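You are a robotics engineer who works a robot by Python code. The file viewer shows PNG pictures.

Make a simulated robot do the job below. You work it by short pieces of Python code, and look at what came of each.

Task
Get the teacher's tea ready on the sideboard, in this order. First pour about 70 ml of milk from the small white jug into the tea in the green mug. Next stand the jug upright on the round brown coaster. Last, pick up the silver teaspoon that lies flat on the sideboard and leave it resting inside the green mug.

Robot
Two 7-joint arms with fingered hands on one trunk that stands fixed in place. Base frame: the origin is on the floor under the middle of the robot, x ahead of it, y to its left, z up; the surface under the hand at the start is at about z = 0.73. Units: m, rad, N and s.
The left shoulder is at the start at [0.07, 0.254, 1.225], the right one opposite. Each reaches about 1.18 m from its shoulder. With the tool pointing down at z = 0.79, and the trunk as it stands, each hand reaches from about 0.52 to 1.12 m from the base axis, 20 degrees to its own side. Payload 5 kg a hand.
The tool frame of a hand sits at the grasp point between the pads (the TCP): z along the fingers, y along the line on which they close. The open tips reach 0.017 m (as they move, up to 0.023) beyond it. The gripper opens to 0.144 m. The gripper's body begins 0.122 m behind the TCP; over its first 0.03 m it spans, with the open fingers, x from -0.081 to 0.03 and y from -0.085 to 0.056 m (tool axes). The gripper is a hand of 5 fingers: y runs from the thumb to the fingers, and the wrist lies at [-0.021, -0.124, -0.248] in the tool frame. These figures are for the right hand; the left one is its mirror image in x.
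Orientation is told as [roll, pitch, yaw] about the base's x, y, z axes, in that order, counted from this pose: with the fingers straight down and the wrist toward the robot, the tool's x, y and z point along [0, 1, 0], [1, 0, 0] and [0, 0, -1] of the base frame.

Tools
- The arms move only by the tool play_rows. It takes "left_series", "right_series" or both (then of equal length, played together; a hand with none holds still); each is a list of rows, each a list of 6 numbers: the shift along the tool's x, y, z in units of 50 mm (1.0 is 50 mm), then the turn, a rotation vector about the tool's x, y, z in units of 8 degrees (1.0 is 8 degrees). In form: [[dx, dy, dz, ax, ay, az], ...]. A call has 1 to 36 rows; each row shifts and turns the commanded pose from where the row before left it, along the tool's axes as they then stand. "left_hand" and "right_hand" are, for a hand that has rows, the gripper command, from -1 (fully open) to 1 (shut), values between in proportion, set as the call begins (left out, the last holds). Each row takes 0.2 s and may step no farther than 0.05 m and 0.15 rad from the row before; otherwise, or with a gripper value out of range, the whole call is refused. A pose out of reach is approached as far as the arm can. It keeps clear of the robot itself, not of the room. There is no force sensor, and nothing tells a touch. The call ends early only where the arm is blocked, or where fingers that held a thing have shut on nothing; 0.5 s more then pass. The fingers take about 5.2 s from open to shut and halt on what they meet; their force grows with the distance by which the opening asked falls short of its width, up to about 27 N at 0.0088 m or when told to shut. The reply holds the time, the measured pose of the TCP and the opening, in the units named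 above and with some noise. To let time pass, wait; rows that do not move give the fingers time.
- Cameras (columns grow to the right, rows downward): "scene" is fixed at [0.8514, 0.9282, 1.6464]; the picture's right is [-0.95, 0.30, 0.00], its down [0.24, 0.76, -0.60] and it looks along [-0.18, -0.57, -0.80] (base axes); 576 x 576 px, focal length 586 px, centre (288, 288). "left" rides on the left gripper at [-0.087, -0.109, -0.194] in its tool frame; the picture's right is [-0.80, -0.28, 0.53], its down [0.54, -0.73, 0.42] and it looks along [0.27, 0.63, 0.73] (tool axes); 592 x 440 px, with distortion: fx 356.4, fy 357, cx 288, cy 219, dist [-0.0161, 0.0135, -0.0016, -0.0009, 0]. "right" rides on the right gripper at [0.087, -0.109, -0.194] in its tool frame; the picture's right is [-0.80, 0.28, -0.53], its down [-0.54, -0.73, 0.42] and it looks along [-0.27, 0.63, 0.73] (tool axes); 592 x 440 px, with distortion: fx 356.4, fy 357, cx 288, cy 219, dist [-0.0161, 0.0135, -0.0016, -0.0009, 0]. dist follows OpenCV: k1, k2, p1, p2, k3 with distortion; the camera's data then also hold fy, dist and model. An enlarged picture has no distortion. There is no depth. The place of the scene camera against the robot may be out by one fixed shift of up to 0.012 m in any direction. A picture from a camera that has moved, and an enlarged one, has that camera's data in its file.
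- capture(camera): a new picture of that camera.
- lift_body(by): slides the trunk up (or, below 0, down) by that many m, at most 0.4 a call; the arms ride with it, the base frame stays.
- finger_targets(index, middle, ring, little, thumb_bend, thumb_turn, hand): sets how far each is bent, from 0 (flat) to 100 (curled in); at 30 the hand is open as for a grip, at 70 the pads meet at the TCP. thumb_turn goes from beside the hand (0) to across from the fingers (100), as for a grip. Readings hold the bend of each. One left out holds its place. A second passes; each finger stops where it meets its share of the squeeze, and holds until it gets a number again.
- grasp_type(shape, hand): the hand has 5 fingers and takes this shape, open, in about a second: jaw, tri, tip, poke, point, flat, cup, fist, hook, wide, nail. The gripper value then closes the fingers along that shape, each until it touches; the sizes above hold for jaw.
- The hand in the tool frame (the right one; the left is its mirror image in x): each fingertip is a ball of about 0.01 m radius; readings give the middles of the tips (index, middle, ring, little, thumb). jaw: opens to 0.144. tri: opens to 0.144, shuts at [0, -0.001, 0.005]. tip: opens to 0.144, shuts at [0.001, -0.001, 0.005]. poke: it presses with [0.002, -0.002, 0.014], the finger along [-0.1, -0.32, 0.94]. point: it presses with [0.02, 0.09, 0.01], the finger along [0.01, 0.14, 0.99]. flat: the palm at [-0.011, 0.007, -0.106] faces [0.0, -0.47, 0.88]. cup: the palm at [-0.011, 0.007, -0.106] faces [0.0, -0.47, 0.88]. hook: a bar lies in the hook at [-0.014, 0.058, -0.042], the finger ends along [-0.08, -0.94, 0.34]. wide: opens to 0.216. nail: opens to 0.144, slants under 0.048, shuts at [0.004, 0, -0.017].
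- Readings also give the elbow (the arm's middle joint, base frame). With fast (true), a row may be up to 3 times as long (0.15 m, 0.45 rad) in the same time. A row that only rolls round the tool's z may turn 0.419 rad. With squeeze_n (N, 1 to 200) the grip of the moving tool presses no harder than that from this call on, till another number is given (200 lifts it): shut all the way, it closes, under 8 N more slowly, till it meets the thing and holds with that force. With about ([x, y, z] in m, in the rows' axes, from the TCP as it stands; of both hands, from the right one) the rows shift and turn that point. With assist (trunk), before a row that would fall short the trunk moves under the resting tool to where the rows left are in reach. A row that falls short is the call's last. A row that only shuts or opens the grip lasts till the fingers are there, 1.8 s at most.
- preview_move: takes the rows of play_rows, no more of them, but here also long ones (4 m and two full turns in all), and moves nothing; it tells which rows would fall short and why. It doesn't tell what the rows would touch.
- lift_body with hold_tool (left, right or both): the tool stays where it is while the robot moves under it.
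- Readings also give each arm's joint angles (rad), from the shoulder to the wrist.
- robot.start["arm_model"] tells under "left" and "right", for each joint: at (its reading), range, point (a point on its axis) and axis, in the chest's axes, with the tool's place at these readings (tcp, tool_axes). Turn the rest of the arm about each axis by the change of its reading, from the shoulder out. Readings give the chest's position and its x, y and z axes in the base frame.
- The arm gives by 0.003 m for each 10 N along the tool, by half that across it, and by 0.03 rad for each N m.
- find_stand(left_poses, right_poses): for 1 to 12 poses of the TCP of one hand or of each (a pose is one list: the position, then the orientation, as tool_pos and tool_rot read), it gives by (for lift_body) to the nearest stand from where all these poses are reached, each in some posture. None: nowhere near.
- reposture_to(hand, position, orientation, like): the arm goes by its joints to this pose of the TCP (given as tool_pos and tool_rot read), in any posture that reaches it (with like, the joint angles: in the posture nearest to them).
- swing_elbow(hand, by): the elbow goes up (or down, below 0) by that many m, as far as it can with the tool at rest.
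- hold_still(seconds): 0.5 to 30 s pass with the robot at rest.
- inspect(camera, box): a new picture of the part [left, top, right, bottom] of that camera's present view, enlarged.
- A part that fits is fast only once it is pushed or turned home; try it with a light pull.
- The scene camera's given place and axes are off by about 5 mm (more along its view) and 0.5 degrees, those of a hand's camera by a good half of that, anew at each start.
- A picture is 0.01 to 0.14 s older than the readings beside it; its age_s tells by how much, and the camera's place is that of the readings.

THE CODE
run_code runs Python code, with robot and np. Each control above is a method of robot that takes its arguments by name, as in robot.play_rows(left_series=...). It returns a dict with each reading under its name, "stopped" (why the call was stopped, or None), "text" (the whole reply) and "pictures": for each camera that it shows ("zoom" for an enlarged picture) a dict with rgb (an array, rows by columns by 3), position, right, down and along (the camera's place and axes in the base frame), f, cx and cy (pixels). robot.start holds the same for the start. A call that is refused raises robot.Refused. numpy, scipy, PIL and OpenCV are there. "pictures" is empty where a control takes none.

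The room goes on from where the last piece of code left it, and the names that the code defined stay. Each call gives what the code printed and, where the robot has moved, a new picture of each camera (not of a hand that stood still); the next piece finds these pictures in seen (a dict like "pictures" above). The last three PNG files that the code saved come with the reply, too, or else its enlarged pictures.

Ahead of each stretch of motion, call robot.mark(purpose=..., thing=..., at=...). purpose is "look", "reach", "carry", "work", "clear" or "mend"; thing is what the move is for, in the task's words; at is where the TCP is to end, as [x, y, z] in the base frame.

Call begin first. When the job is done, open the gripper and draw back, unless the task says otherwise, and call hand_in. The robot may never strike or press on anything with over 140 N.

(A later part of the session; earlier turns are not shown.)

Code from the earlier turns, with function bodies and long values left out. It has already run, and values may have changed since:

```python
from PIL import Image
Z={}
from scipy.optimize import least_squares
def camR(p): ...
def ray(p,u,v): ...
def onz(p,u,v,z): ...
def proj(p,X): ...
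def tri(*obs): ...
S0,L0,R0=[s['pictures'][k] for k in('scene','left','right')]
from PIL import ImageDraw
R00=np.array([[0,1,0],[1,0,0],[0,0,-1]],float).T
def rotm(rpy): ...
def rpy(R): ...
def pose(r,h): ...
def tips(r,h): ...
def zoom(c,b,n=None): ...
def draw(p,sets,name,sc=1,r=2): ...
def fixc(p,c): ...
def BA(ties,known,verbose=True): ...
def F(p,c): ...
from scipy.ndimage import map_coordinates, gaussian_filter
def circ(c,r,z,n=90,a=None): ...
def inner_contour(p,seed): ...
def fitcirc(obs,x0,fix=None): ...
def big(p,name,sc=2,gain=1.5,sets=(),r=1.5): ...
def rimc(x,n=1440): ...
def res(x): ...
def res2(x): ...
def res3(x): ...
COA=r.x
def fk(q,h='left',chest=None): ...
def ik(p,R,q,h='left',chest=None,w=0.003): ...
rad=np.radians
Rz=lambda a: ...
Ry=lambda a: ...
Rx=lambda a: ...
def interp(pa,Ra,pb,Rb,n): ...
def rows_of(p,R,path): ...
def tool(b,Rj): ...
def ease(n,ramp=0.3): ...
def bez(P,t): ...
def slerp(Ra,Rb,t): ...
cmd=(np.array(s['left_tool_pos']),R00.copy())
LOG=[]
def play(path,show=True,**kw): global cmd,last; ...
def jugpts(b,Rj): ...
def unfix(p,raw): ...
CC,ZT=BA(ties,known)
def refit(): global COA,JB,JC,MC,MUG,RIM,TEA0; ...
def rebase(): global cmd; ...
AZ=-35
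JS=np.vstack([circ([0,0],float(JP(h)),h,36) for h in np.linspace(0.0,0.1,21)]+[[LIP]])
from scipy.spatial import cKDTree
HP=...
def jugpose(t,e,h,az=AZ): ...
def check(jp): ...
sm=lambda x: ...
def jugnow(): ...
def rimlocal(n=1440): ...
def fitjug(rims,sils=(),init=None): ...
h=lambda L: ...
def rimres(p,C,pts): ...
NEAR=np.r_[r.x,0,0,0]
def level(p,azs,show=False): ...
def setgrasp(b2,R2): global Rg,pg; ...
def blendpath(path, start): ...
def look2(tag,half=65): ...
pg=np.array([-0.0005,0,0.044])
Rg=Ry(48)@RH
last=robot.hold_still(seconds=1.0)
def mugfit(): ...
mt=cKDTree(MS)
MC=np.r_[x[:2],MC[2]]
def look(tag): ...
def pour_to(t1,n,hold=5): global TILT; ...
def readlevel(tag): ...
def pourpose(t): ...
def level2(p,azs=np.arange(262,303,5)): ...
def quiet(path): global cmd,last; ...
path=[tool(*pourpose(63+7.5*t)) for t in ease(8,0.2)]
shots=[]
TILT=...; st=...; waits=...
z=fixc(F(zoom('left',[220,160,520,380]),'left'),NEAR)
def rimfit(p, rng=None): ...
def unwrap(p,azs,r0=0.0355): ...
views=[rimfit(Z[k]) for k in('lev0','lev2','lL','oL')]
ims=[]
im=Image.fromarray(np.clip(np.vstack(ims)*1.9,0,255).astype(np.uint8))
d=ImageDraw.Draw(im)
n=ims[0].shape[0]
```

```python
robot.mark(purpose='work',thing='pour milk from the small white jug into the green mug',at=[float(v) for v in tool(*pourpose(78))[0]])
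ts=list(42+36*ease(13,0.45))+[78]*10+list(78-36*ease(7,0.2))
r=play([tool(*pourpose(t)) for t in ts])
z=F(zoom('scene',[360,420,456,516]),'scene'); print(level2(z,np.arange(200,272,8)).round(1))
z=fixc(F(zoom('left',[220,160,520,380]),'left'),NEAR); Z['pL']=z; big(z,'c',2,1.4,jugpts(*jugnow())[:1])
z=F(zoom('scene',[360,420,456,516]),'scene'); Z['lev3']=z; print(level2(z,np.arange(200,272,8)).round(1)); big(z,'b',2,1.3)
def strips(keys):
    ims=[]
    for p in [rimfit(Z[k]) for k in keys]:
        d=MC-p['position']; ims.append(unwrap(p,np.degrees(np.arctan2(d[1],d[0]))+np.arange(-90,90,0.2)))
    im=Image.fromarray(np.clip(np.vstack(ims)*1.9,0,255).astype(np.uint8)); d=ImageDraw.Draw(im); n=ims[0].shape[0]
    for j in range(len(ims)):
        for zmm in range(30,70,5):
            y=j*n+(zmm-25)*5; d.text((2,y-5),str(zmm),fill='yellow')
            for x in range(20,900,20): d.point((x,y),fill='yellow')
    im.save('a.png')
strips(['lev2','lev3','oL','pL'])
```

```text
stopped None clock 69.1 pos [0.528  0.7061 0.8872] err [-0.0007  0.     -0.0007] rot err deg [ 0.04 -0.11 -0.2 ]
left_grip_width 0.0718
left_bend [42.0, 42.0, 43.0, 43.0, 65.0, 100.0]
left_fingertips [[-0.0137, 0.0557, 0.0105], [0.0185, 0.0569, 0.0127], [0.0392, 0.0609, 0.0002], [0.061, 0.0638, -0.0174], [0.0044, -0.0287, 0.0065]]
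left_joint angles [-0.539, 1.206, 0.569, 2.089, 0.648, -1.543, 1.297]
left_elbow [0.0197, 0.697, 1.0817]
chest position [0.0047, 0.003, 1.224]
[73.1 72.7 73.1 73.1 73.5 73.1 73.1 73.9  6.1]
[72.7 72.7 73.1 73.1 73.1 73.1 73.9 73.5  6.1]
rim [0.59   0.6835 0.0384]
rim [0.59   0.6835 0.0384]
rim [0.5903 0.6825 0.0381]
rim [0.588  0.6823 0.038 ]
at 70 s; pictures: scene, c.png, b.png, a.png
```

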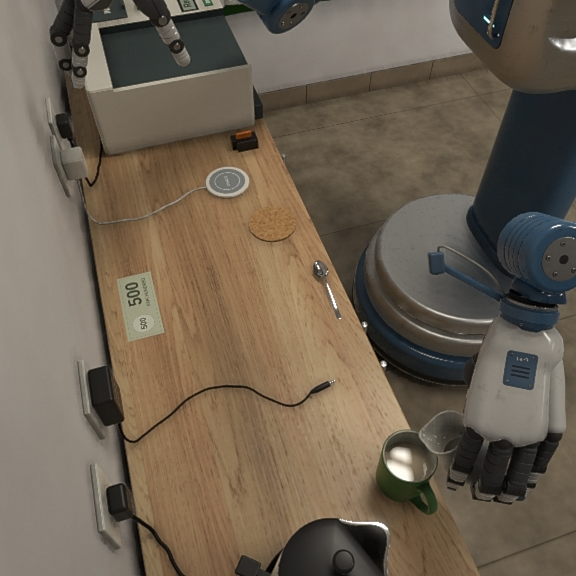

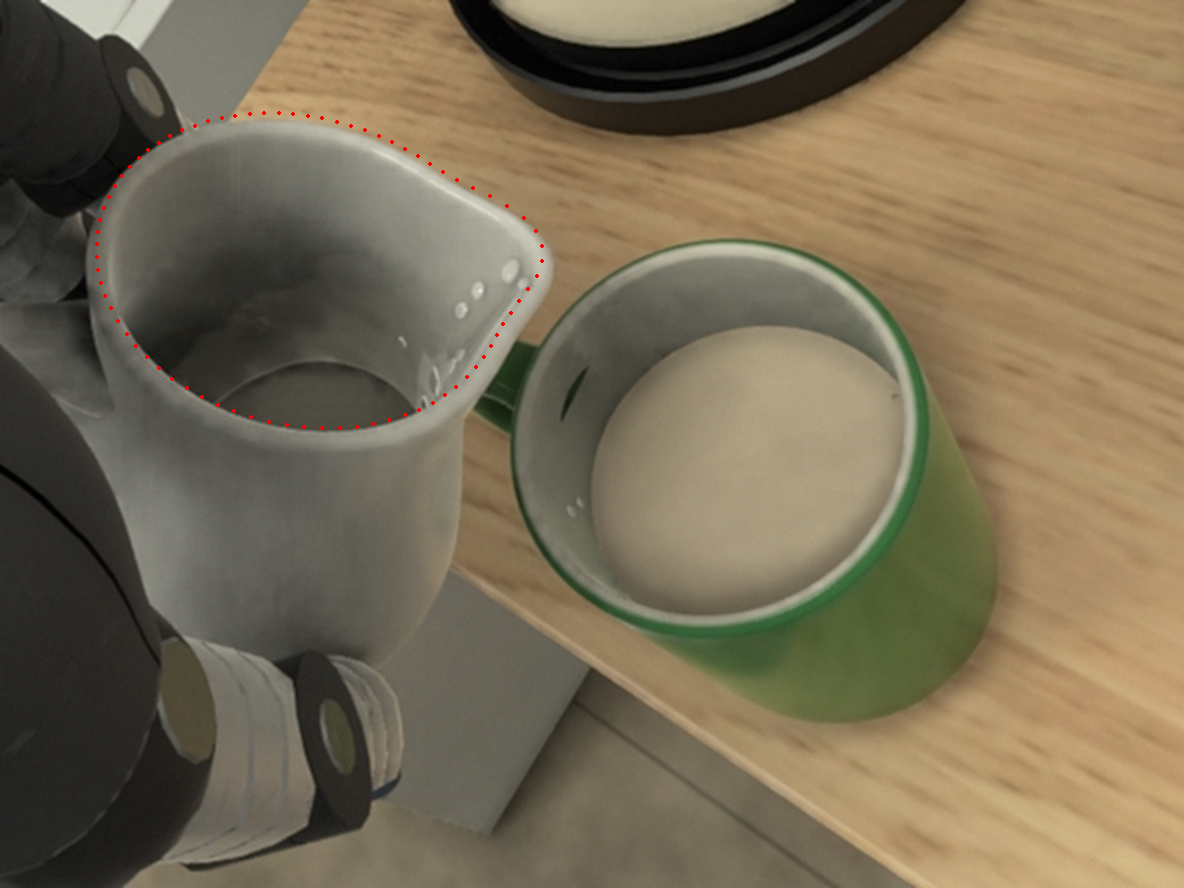

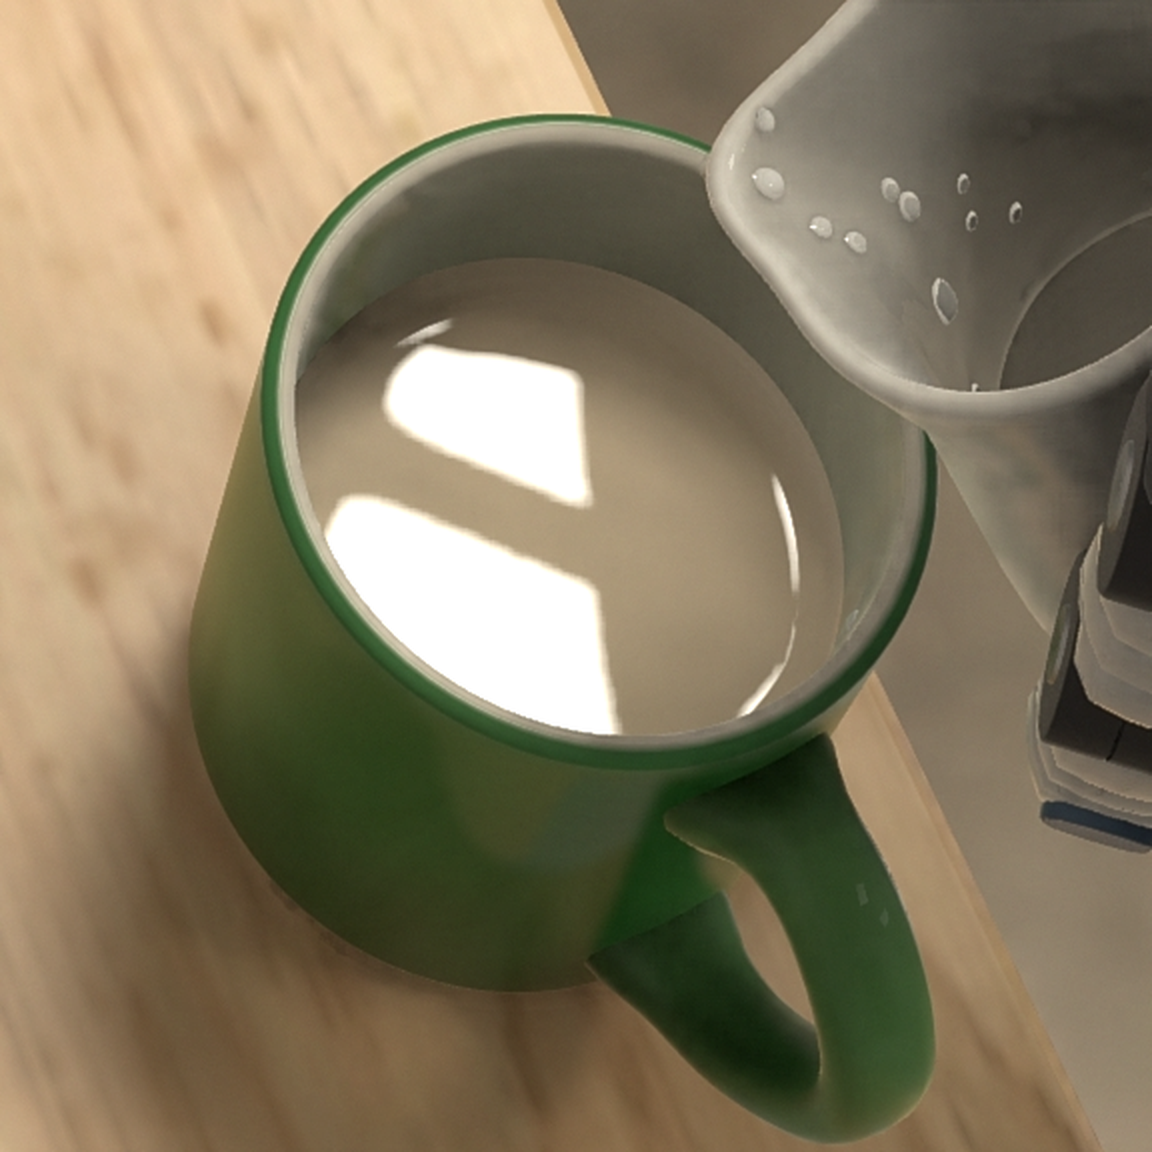

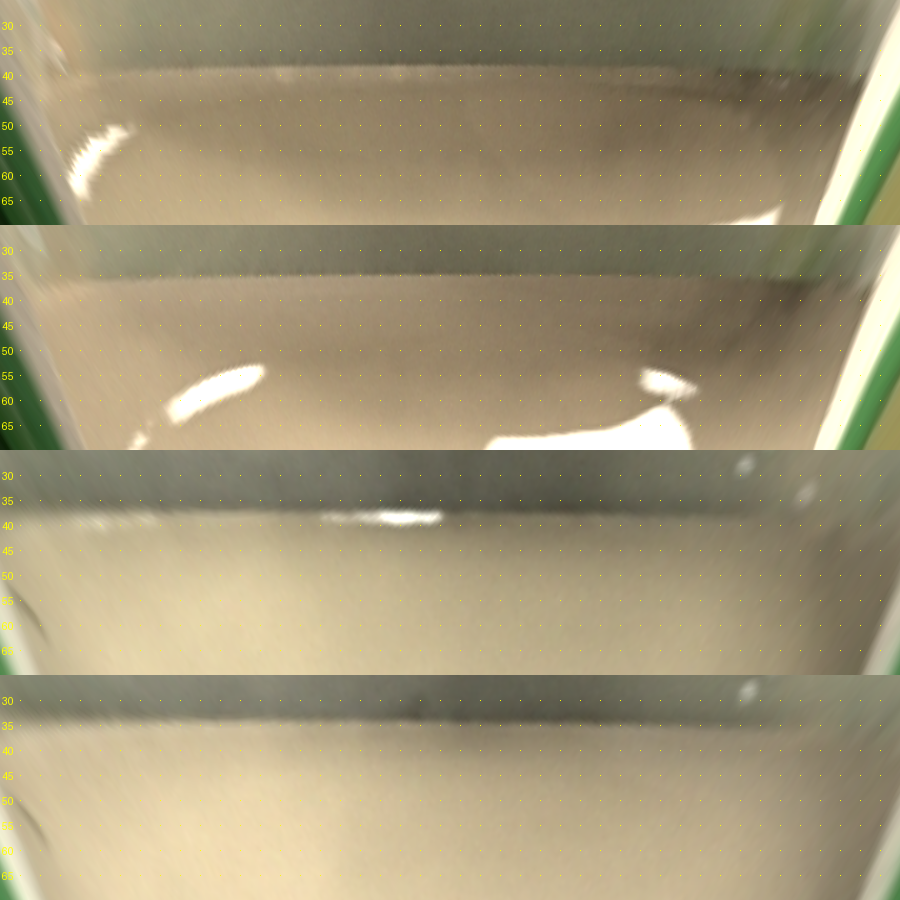

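```python
z=F(zoom('scene',[225,175,321,271]),'scene'); Z['coa']=z
big(z,'a',2,1.3,[(circ(COA,COA[2],ZT+.005),'red'),(circ(COA,COA[2],ZT),'blue')],r=1)
bc=cmd[0]-cmd[1]@Rg.T@pg; CB=np.r_[COA[:2],ZT+0.005]
carry=[(bez([bc,bc+[0.01,-0.015,0.075],[0.59,0.48,0.90],[0.622,0.12,0.88],CB+[0,0,0.016]],t),Rz(AZ)@Ry(42*(1-sm(t/.5)))) for t in ease(26)]
check(carry[:14])
pathC=[tool(*j) for j in carry]; A=np.array(rows_of(*cmd,pathC)); print(np.linalg.norm(A[:,:3],axis=1).max(),np.linalg.norm(A[:,3:],axis=1).max()*8/57.3)
print(robot.preview_move(left_series=rows_of(*cmd,pathC+[tool(CB,Rz(AZ))]))['text'])
```

```text
[0.513 0.737 0.853] tilt 42 jug-mug 0.025 hand-mug 0.05 kettle 0.091
[0.514 0.736 0.857] tilt 42 jug-mug 0.027 hand-mug 0.054 kettle 0.091
[0.515 0.733 0.864] tilt 41 jug-mug 0.031 hand-mug 0.059 kettle 0.092
[0.517 0.726 0.871] tilt 39 jug-mug 0.035 hand-mug 0.066 kettle 0.095
[0.521 0.714 0.879] tilt 36 jug-mug 0.039 hand-mug 0.075 kettle 0.099
[0.526 0.696 0.885] tilt 32 jug-mug 0.045 hand-mug 0.082 kettle 0.105
[0.532 0.672 0.891] tilt 27 jug-mug 0.053 hand-mug 0.087 kettle 0.115
[0.539 0.643 0.895] tilt 20 jug-mug 0.061 hand-mug 0.089 kettle 0.129
[0.547 0.609 0.897] tilt 14 jug-mug 0.072 hand-mug 0.09 kettle 0.146
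[0.555 0.572 0.897] tilt 9 jug-mug 0.088 hand-mug 0.094 kettle 0.167
[0.563 0.531 0.896] tilt 4 jug-mug 0.113 hand-mug 0.1 kettle 0.193
[0.571 0.488 0.893] tilt 1 jug-mug 0.145 hand-mug 0.117 kettle 0.222
[0.578 0.444 0.889] tilt 0 jug-mug 0.184 hand-mug 0.146 kettle 0.256
[0.586 0.398 0.884] tilt 0 jug-mug 0.225 hand-mug 0.179 kettle 0.291
0.9273760951275777 0.1068133894445571
left hand would fall short: row 14, 15, 16, 17, 18, 19 (row 14: joint 4 at its end (1 is at the shoulder); short by 0.045 m and 0.0 rad; another posture of the arm reaches the last pose; with assist the robot looks for a place from which the rows are in reach)
left fingertips at the last pose, as now bent (base frame): [[0.655, 0.136, 0.781], [0.637, 0.147, 0.758], [0.618, 0.162, 0.754], [0.595, 0.179, 0.753], [0.599, 0.07, 0.775]]
at 70 s; pictures: scene, a.png
```

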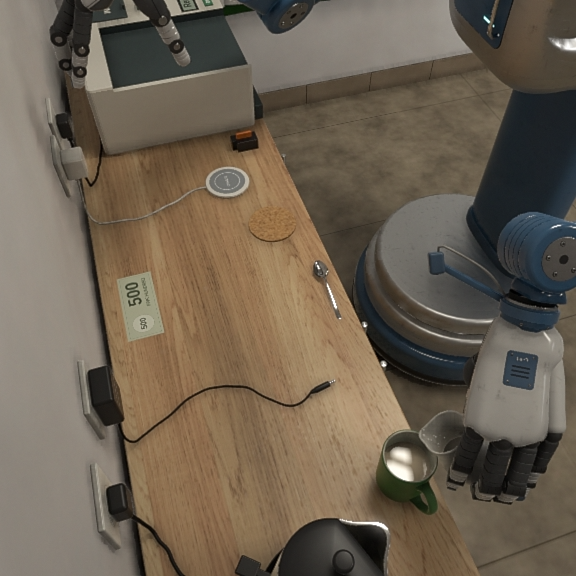

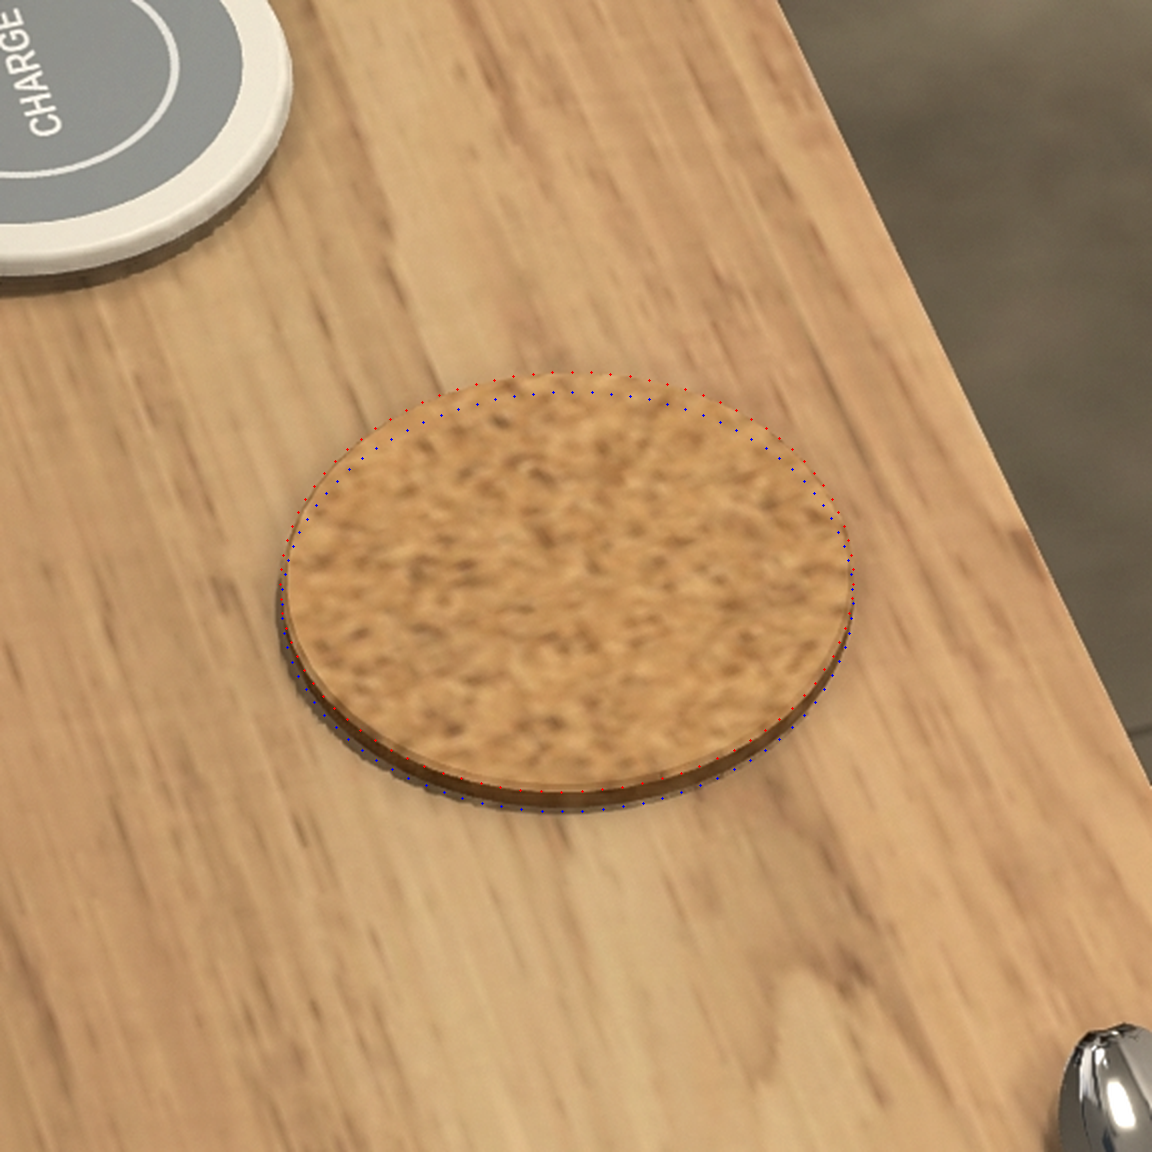

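```python
CB=np.r_[COA[:2],ZT+0.0045]
carry=[(bez([bc,bc+[0.02,-0.015,0.09],[0.74,0.50,0.87],[0.66,0.16,0.83],CB+[0,0,0.016]],t),Rz(AZ)@Ry(42*(1-sm(t/.5)))) for t in ease(28)]
check(carry[:16])
pathC=[tool(*j) for j in carry]; A=np.array(rows_of(*cmd,pathC)); print(np.linalg.norm(A[:,:3],axis=1).max(),np.linalg.norm(A[:,3:],axis=1).max()*8/57.3)
t_=robot.preview_move(left_series=rows_of(*cmd,pathC+[tool(CB,Rz(AZ))]))['text']; print(t_)
cl=min(min(mt.query(b+JS@Rj.T)[0].min(),mt.query(tool(b,Rj)[0]+HP@tool(b,Rj)[1].T)[0].min()-.02) for b,Rj in carry); print(cl)
if t_.startswith('every row') and cl>0.02:
    robot.mark(purpose='carry',thing='small white jug onto the round brown coaster',at=[float(v) for v in tool(CB,Rz(AZ))[0]])
    r=play(pathC); look2('q')
```

```text
[0.513 0.737 0.853] tilt 42 jug-mug 0.025 hand-mug 0.05 kettle 0.091
[0.514 0.736 0.858] tilt 42 jug-mug 0.027 hand-mug 0.054 kettle 0.09
[0.517 0.734 0.864] tilt 41 jug-mug 0.031 hand-mug 0.059 kettle 0.09
[0.522 0.729 0.871] tilt 40 jug-mug 0.034 hand-mug 0.066 kettle 0.089
[0.53  0.72  0.879] tilt 38 jug-mug 0.037 hand-mug 0.074 kettle 0.087
[0.54  0.707 0.885] tilt 34 jug-mug 0.044 hand-mug 0.081 kettle 0.086
[0.554 0.688 0.889] tilt 29 jug-mug 0.052 hand-mug 0.086 kettle 0.086
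[0.568 0.665 0.892] tilt 24 jug-mug 0.055 hand-mug 0.086 kettle 0.09
[0.584 0.638 0.892] tilt 18 jug-mug 0.06 hand-mug 0.087 kettle 0.098
[0.599 0.608 0.89 ] tilt 13 jug-mug 0.067 hand-mug 0.08 kettle 0.11
[0.613 0.574 0.887] tilt 8 jug-mug 0.077 hand-mug 0.075 kettle 0.127
[0.626 0.538 0.882] tilt 4 jug-mug 0.1 hand-mug 0.074 kettle 0.15
[0.637 0.501 0.876] tilt 1 jug-mug 0.132 hand-mug 0.09 kettle 0.177
[0.647 0.461 0.869] tilt 0 jug-mug 0.167 hand-mug 0.115 kettle 0.207
[0.654 0.421 0.862] tilt 0 jug-mug 0.204 hand-mug 0.144 kettle 0.239
[0.659 0.38  0.853] tilt 0 jug-mug 0.241 hand-mug 0.178 kettle 0.275
0.8393991678824455 0.10008076454218444
every row is in reach
left fingertips at the last pose, as now bent (base frame): [[0.655, 0.136, 0.781], [0.636, 0.147, 0.757], [0.618, 0.162, 0.753], [0.595, 0.179, 0.752], [0.599, 0.07, 0.774]]
0.024543789416807897
stopped None clock 75.9 pos [0.6122 0.0958 0.7979] err [ 0.0004  0.0002 -0.0005] rot err deg [-0.29  0.09 -0.17]
left_grip_width 0.0718
left_bend [42.0, 42.0, 43.0, 43.0, 65.0, 100.0]
left_fingertips [[-0.0137, 0.0557, 0.0105], [0.0185, 0.0569, 0.0127], [0.0392, 0.0609, 0.0002], [0.061, 0.0638, -0.0174], [0.0044, -0.0287, 0.0065]]
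left_joint angles [0.145, 0.377, -0.75, 2.285, -0.421, -1.663, 1.993]
left_elbow [0.1598, 0.4055, 0.7888]
chest position [0.0065, 0.0016, 1.2227]
at 76 s; pictures: scene, left, b.png, a.png
```

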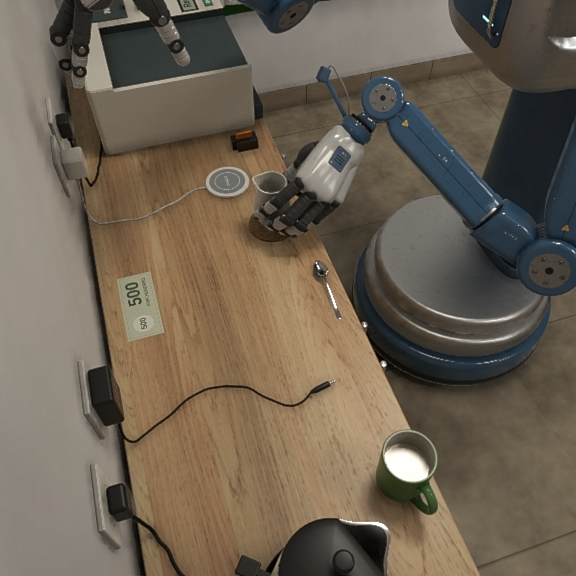

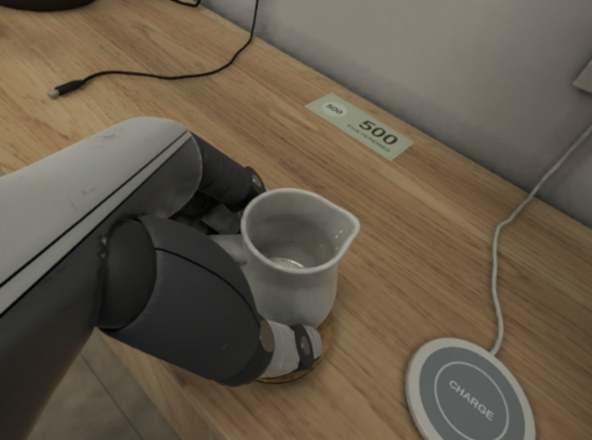

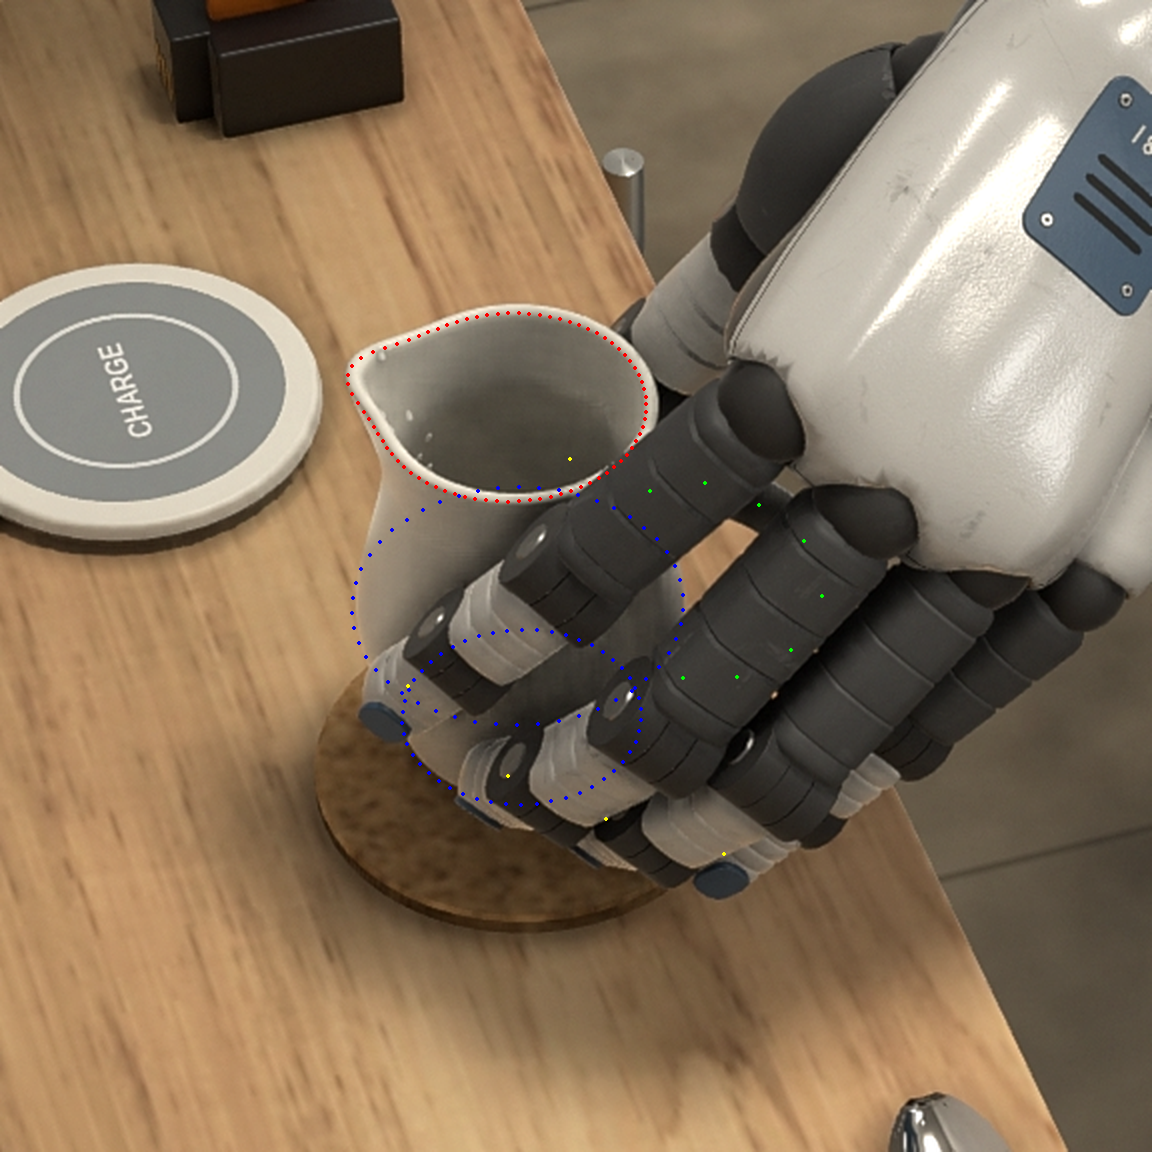

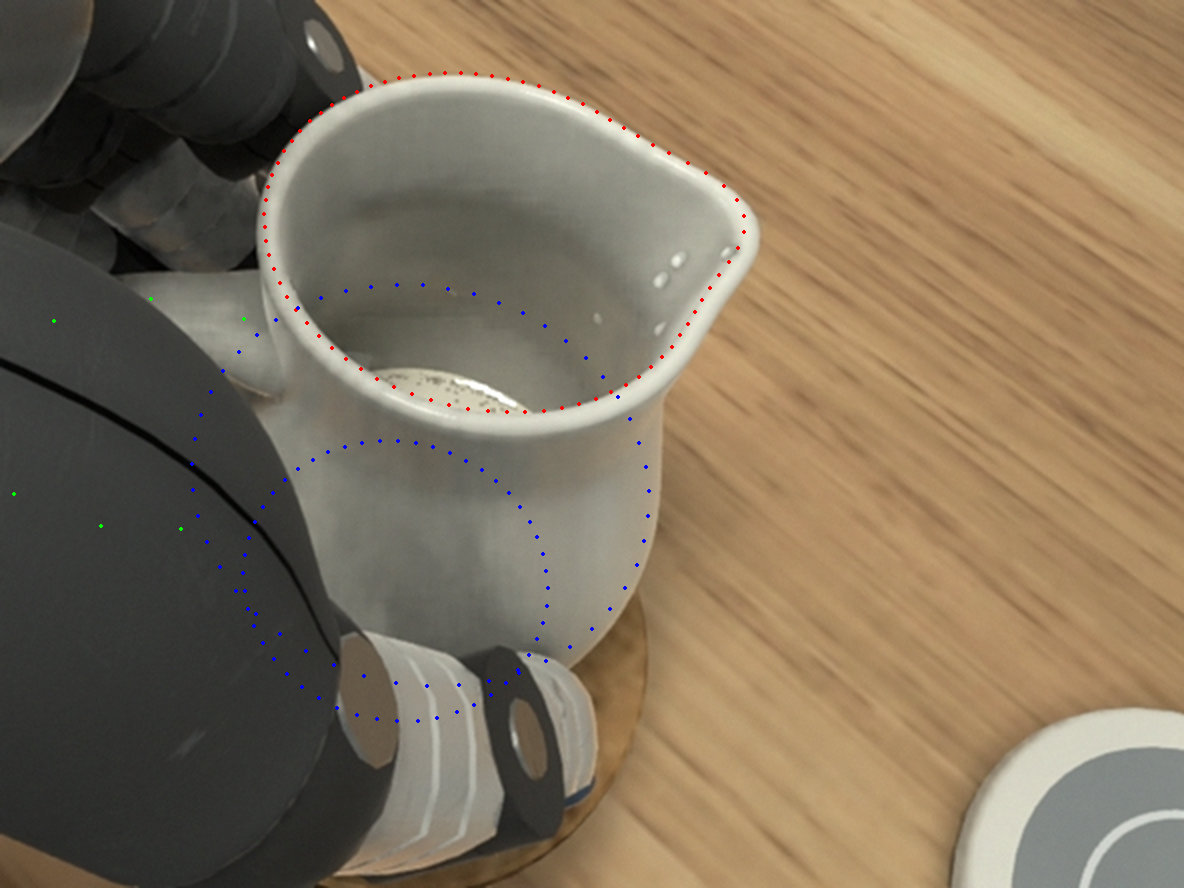

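```python
tgt=tool(CB+[0,0,-0.0012],Rz(AZ))
robot.mark(purpose='carry',thing='small white jug onto the round brown coaster',at=[float(v) for v in tgt[0]])
r=play([(cmd[0]+(tgt[0]-cmd[0])*t,tgt[1]) for t in ease(5)])
robot.mark(purpose='clear',thing='small white jug',at=[float(v) for v in tgt[0]])
last=robot.finger_targets(hand='left',index=31,middle=31,ring=33,little=35,thumb_bend=40)
for k in('clock','left_tool_pos','left_grip_width','left_bend','left_fingertips'): print(k,last[k])
look2('r')
```

```text
stopped None clock 77.2 pos [0.6121 0.0942 0.7818] err [ 0.0003 -0.0014  0.0006] rot err deg [ 0.18 -0.12  0.17]
left_grip_width 0.0718
left_bend [42.0, 42.0, 43.0, 43.0, 65.0, 100.0]
left_fingertips [[-0.0137, 0.0557, 0.0105], [0.0185, 0.0569, 0.0127], [0.0392, 0.0609, 0.0002], [0.061, 0.0638, -0.0174], [0.0044, -0.0287, 0.0065]]
left_joint angles [0.127, 0.377, -0.757, 2.258, -0.447, -1.637, 2.012]
left_elbow [0.1533, 0.4038, 0.7888]
chest position [0.0062, 0.0014, 1.2228]
clock 78.5
left_tool_pos [0.6114, 0.0962, 0.78]
left_grip_width 0.1193
left_bend [35.0, 30.0, 33.0, 35.0, 40.0, 100.0]
left_fingertips [[-0.009, 0.067, 0.0087], [0.0175, 0.0825, 0.0094], [0.0381, 0.0768, -0.0003], [0.0613, 0.0742, -0.0227], [0.0104, -0.0656, 0.0029]]
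at 79 s; pictures: scene, left, b.png, a.png
```

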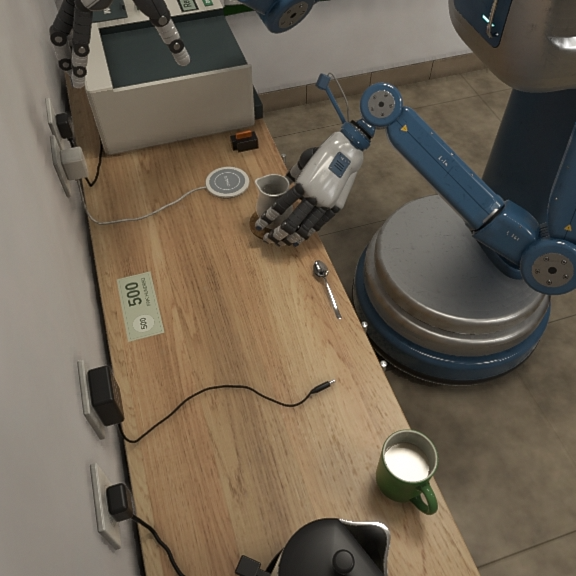

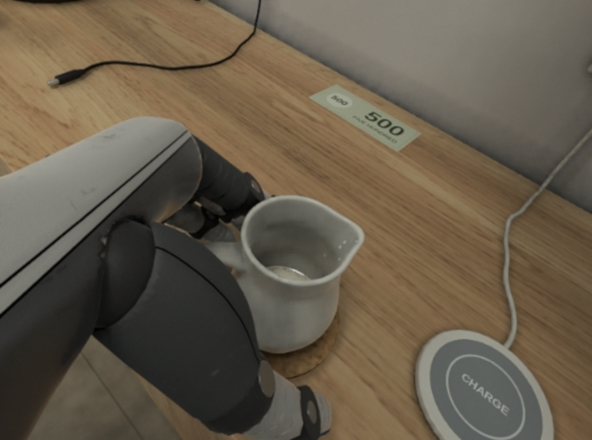

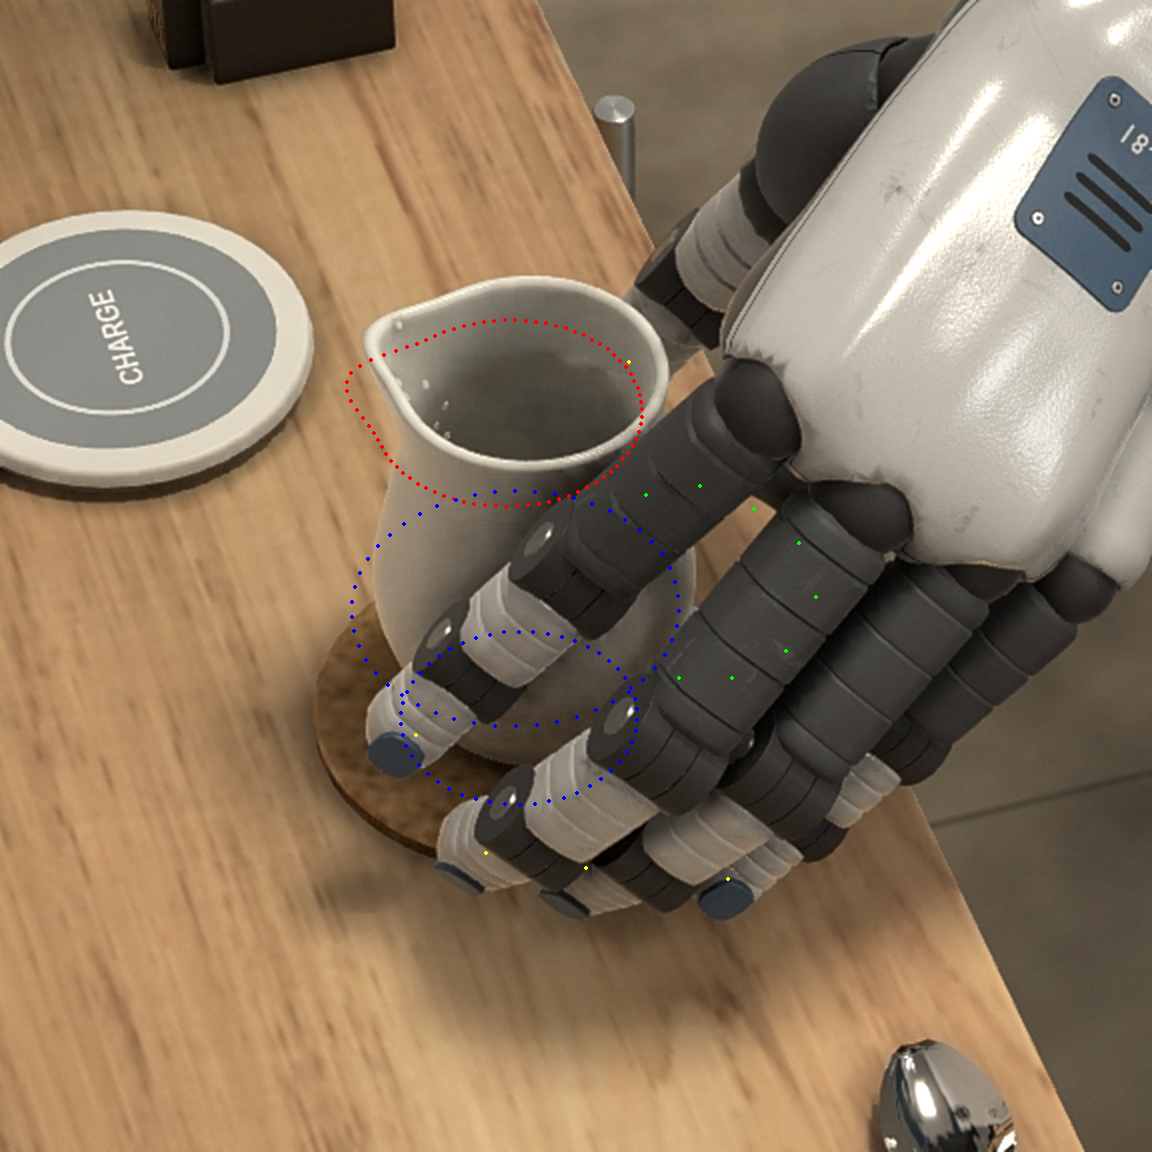

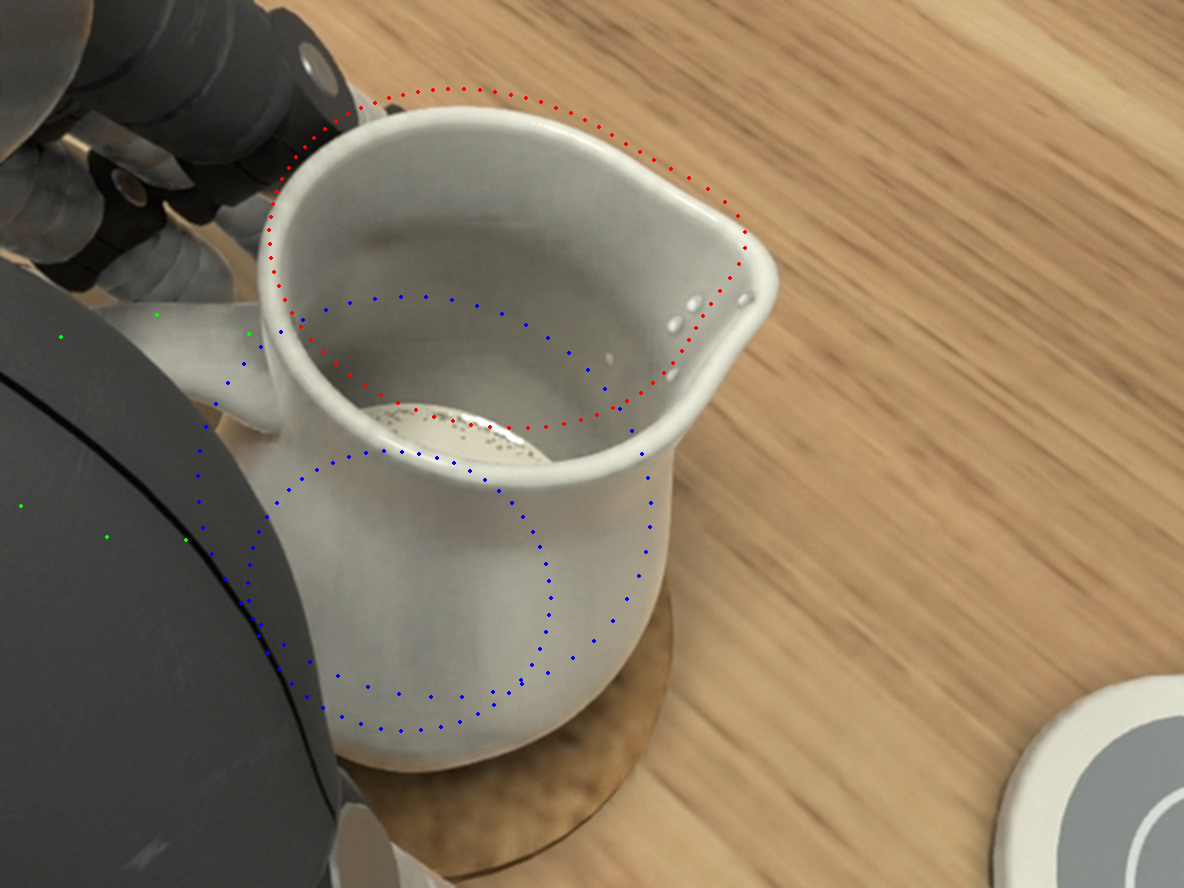

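```python
sp=F(Z['spoon6'],'scene')
for n,(u,v,hh) in dict(tip=(222,123,.008),neck=(268,228,.008),mid=(318,365,.005),end=(357,476,.002),l=(334,458,.002),r=(366,452,.002)).items(): print(n,onz(sp,u,v,ZT+hh))
Rs=Rz(-3)@R00; ps=np.array([0.573,0.343,0.86])
JB3=CB+Rz(AZ)@[0.002,-0.009,0]
hd=np.array([[x,y,z] for x,z in[(-.035,.09),(-.045,.093),(-.057,.09),(-.07,.082),(-.077,.062),(-.069,.04),(-.055,.026)] for y in(-.008,.008)])
jt=cKDTree(JB3+np.vstack([JS,hd])@Rz(AZ-4).T)
HP2=np.vstack([last['left_fingertips'],[[x,y,z] for x in(-.01,.016,.04,.065) for y,z in((.07,-.02),(.06,-.05),(.04,-.1),(-.02,-.15))],[[0.008,-.062,-.025],[0.005,-.055,-.07]]])
p0=cmd[0]
pathD=[(bez([p0,p0+Rz(AZ)@[-0.025,0.006,0.14],[0.60,0.16,0.93],ps],t),slerp(cmd[1],Rs,sm((t-.22)/.78))) for t in ease(22)]
print([round(jt.query(P+HP2@RR.T)[0].min()-.012,3) for P,RR in pathD])
A=np.array(rows_of(*cmd,pathD)); print(np.linalg.norm(A[:,:3],axis=1).max(),np.linalg.norm(A[:,3:],axis=1).max()*8/57.3)
for yw in(0,-25,-50):
    Rm=Rz(yw)@Rx(68)@R00
    way=pathD+[(np.r_[ps[:2],0.725],Rs),(np.r_[ps[:2],0.80],Rs)]+interp(np.r_[ps[:2],0.80],Rs,MC+[0,0.02,0.14],Rm,5)+[(MC+[0,0.03,0.01],Rm)]
    print(yw,robot.preview_move(left_series=rows_of(*cmd,way))['text'])
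```

```text
tip [0.5679 0.236  0.7381]
neck [0.5685 0.2821 0.7381]
mid [0.5714 0.3363 0.7351]
end [0.5738 0.3777 0.7321]
l [0.5782 0.3692 0.7321]
r [0.5679 0.3702 0.7321]
[np.float64(0.011), np.float64(0.013), np.float64(0.017), np.float64(0.022), np.float64(0.023), np.float64(0.027), np.float64(0.031), np.float64(0.037), np.float64(0.044), np.float64(0.051), np.float64(0.057), np.float64(0.062), np.float64(0.072), np.float64(0.082), np.float64(0.097), np.float64(0.116), np.float64(0.13), np.float64(0.145), np.float64(0.161), np.float64(0.173), np.float64(0.181), np.float64(0.184)]
0.48473941560576833 0.14407327477725615
0 every row is in reach
left fingertips at the last pose, as now bent (base frame): [[0.657, 0.719, 0.823], [0.672, 0.729, 0.847], [0.667, 0.729, 0.871], [0.664, 0.715, 0.9], [0.524, 0.721, 0.844]]
-25 every row is in reach
left fingertips at the last pose, as now bent (base frame): [[0.653, 0.69, 0.823], [0.671, 0.692, 0.847], [0.666, 0.694, 0.871], [0.658, 0.684, 0.9], [0.533, 0.748, 0.843]]
-50 every row is in reach
left fingertips at the last pose, as now bent (base frame): [[0.637, 0.666, 0.823], [0.654, 0.661, 0.847], [0.651, 0.664, 0.871], [0.639, 0.658, 0.9], [0.553, 0.769, 0.844]]
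at 79 s; pictures: scene
```

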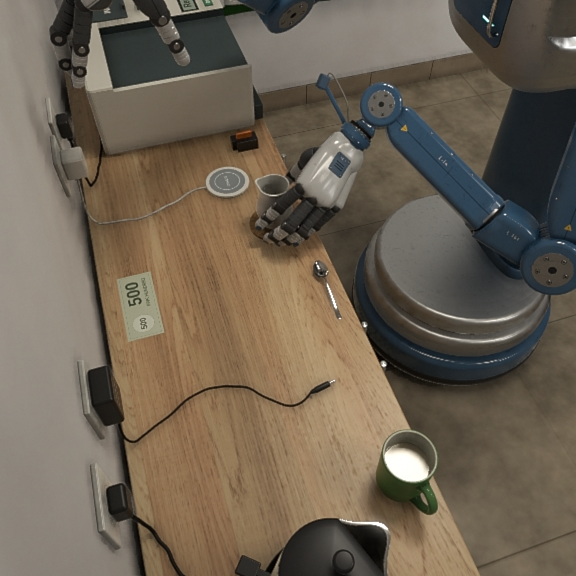

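```python
ps=np.array([0.573,0.345,0.84])
pathD=[(bez([p0,p0+Rz(AZ)@[-0.025,0.006,0.14],[0.60,0.18,0.93],ps],t),slerp(cmd[1],Rs,sm((t-.22)/.78))) for t in ease(24)]
t_=robot.preview_move(left_series=rows_of(*cmd,pathD))['text']; print(t_)
if t_.startswith('every row'):
    robot.mark(purpose='reach',thing='silver teaspoon',at=[0.572,0.347,0.725])
    r=play(pathD)
    last=robot.grasp_type(shape='nail',hand='left')
    for k in('clock','left_tool_pos','left_grip_width','left_bend','left_fingertips'): print(k,last[k])
    SP=np.array([[0.5679,0.236,0.738],[0.5685,0.2821,0.738],[0.5714,0.3363,0.735],[0.5738,0.3777,0.732]])
    c=F(robot.capture(camera='left')['pictures']['left'],'left'); uv=proj(c,SP); print(uv)
    z=F(zoom('left',[uv[:,0].min()-25,uv[:,1].min()-25,min(591,uv[:,0].max()+25),min(439,uv[:,1].max()+25)]),'left'); Z['sp1']=z; big(z,'a',2,1.3,[(SP,'red')],2)
```

```text
every row is in reach
left fingertips at the last pose, as now bent (base frame): [[0.64, 0.333, 0.83], [0.656, 0.358, 0.83], [0.652, 0.38, 0.839], [0.65, 0.402, 0.862], [0.508, 0.36, 0.836]]
stopped None clock 83.7 pos [0.5723 0.3454 0.839 ] err [-0.0007  0.0004 -0.001 ] rot err deg [-0.12 -0.11  0.08]
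left_grip_width 0.13
left_bend [31.0, 31.0, 33.0, 35.0, 39.0, 100.0]
left_fingertips [[-0.0093, 0.0795, 0.005], [0.0155, 0.08, 0.0058], [0.0381, 0.0768, -0.0003], [0.0613, 0.0742, -0.0227], [0.0102, -0.0645, 0.004]]
left_joint angles [0.204, 1.164, -0.4, 2.351, 0.682, -1.283, 0.852]
left_elbow [0.1444, 0.6787, 1.0386]
chest position [0.0065, 0.0028, 1.2241]
clock 84.6
left_tool_pos [0.5722, 0.3452, 0.8393]
left_grip_width 0.1435
left_bend [30.0, 92.0, 93.0, 93.0, 30.0, 97.0]
left_fingertips [[-0.0001, 0.0806, 0.0049], [0.0118, -0.0056, -0.0657], [0.0346, -0.011, -0.0741], [0.0525, -0.013, -0.0808], [0.0004, -0.083, 0.0032]]
[[467.3036 261.195 ]
 [416.2625 291.4053]
 [361.0129 322.5866]
 [322.8898 344.1144]]
at 85 s; pictures: scene, left, a.png
```

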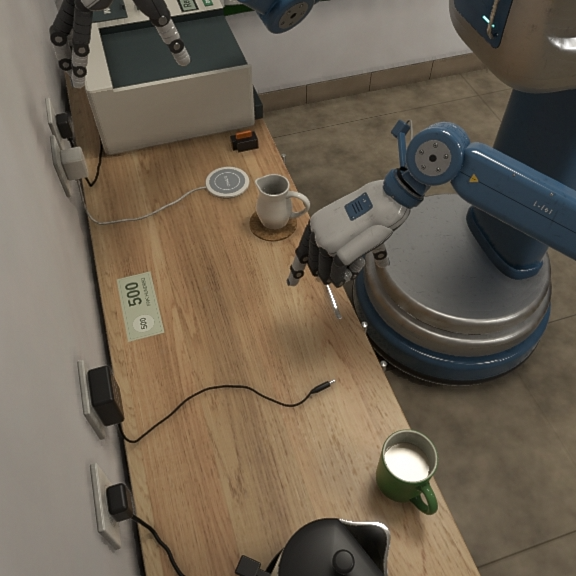

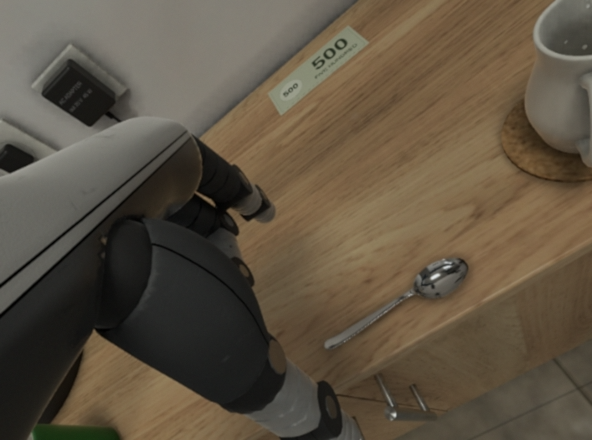

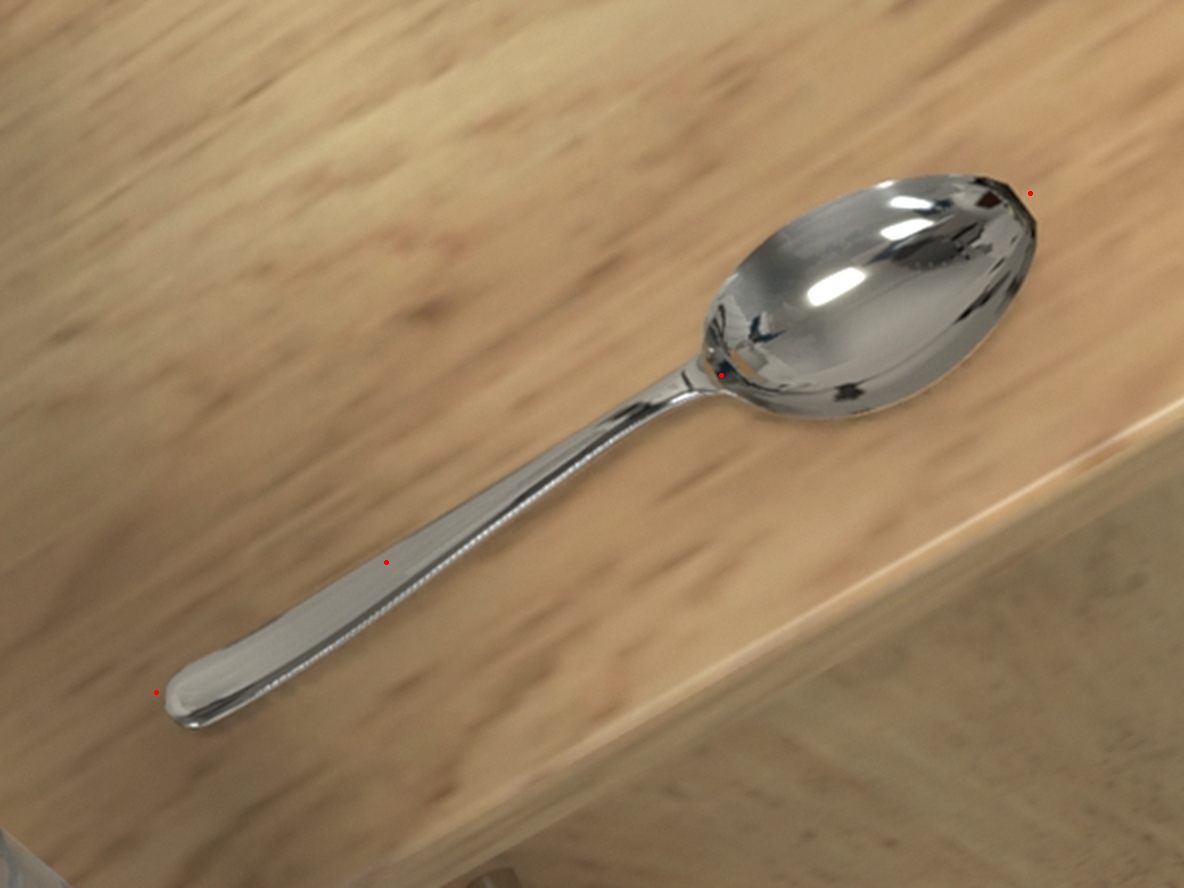

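```python
s1=Z['sp1']
print('knot',tri((sp,192,347),(s1,430/2,311/2)),onz(sp,192,347,ZT),onz(s1,215,155.5,ZT))
print('tip',tri((sp,222,124),(s1,1022/2,203/2)))
print('neck',tri((sp,269,232),(s1,688/2,381/2)))
print('end',tri((sp,358,476),(s1,174/2,715/2)))
for u,v in[(250,637),(283,686),(330,583),(358,628),(400,541),(425,580)]: print((u,v),onz(s1,u/2,v/2,ZT+.004))
p1=np.array([0.5715,0.342,0.757])
robot.mark(purpose='reach',thing='silver teaspoon',at=[0.5715,0.342,0.725])
r=play([(cmd[0]+(p1-cmd[0])*t,Rs) for t in ease(21)],left_hand=0.69)
print(tips(last,'left')[[0,4]])
def look3(tag,pts=None):
    p=pose(last,'left')[0]; u,v=proj(F(S0,'scene'),p)[0]; sets=[(tips(last,'left')[[0,4]],'yellow')]+([(pts,'red')] if pts is not None else [])
    z=F(zoom('scene',[u-52,v-55,u+44,v+41]),'scene'); Z[tag+'S']=z; big(z,'b',2,1.3,sets,2)
    z=F(zoom('left',[215,175,490,375]),'left'); Z[tag+'L']=z; big(z,'a',2,1.4,sets,2)
look3('s',SP)
```

```text
knot (array([0.6045, 0.3134, 0.7283]), [0.0008, 0.0008]) [0.6055 0.3141 0.7301] [0.603  0.3136 0.7301]
tip (array([0.5678, 0.2372, 0.7384]), [0.0006, 0.0006])
neck (array([0.5694, 0.2858, 0.7406]), [0.0003, 0.0003])
end (array([0.5717, 0.3769, 0.7293]), [0.0012, 0.0012])
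(250, 637) [0.5729 0.36   0.7341]
(283, 686) [0.5643 0.3585 0.7341]
(330, 583) [0.5736 0.3455 0.7341]
(358, 628) [0.5659 0.3447 0.7341]
(400, 541) [0.5735 0.3333 0.7341]
(425, 580) [0.5668 0.3327 0.7341]
stopped None clock 90.5 pos [0.5713 0.342  0.7568] err [-0.0002  0.     -0.0002] rot err deg [-0.17 -0.05  0.14]
left_grip_width 0.0218
left_bend [72.0, 93.0, 95.0, 96.0, 49.0, 100.0]
left_fingertips [[-0.0033, 0.0214, -0.0159], [0.0115, -0.0059, -0.0674], [0.036, -0.0099, -0.079], [0.0513, -0.0115, -0.0881], [-0.0025, -0.0218, -0.0181]]
left_joint angles [0.108, 1.094, -0.464, 2.267, 0.524, -1.175, 0.848]
left_elbow [0.1264, 0.6628, 0.9994]
chest position [0.0065, 0.0027, 1.2241]
[[0.5925 0.3377 0.7727]
 [0.5494 0.3406 0.7749]]
at 91 s; pictures: scene, left, b.png, a.png
```

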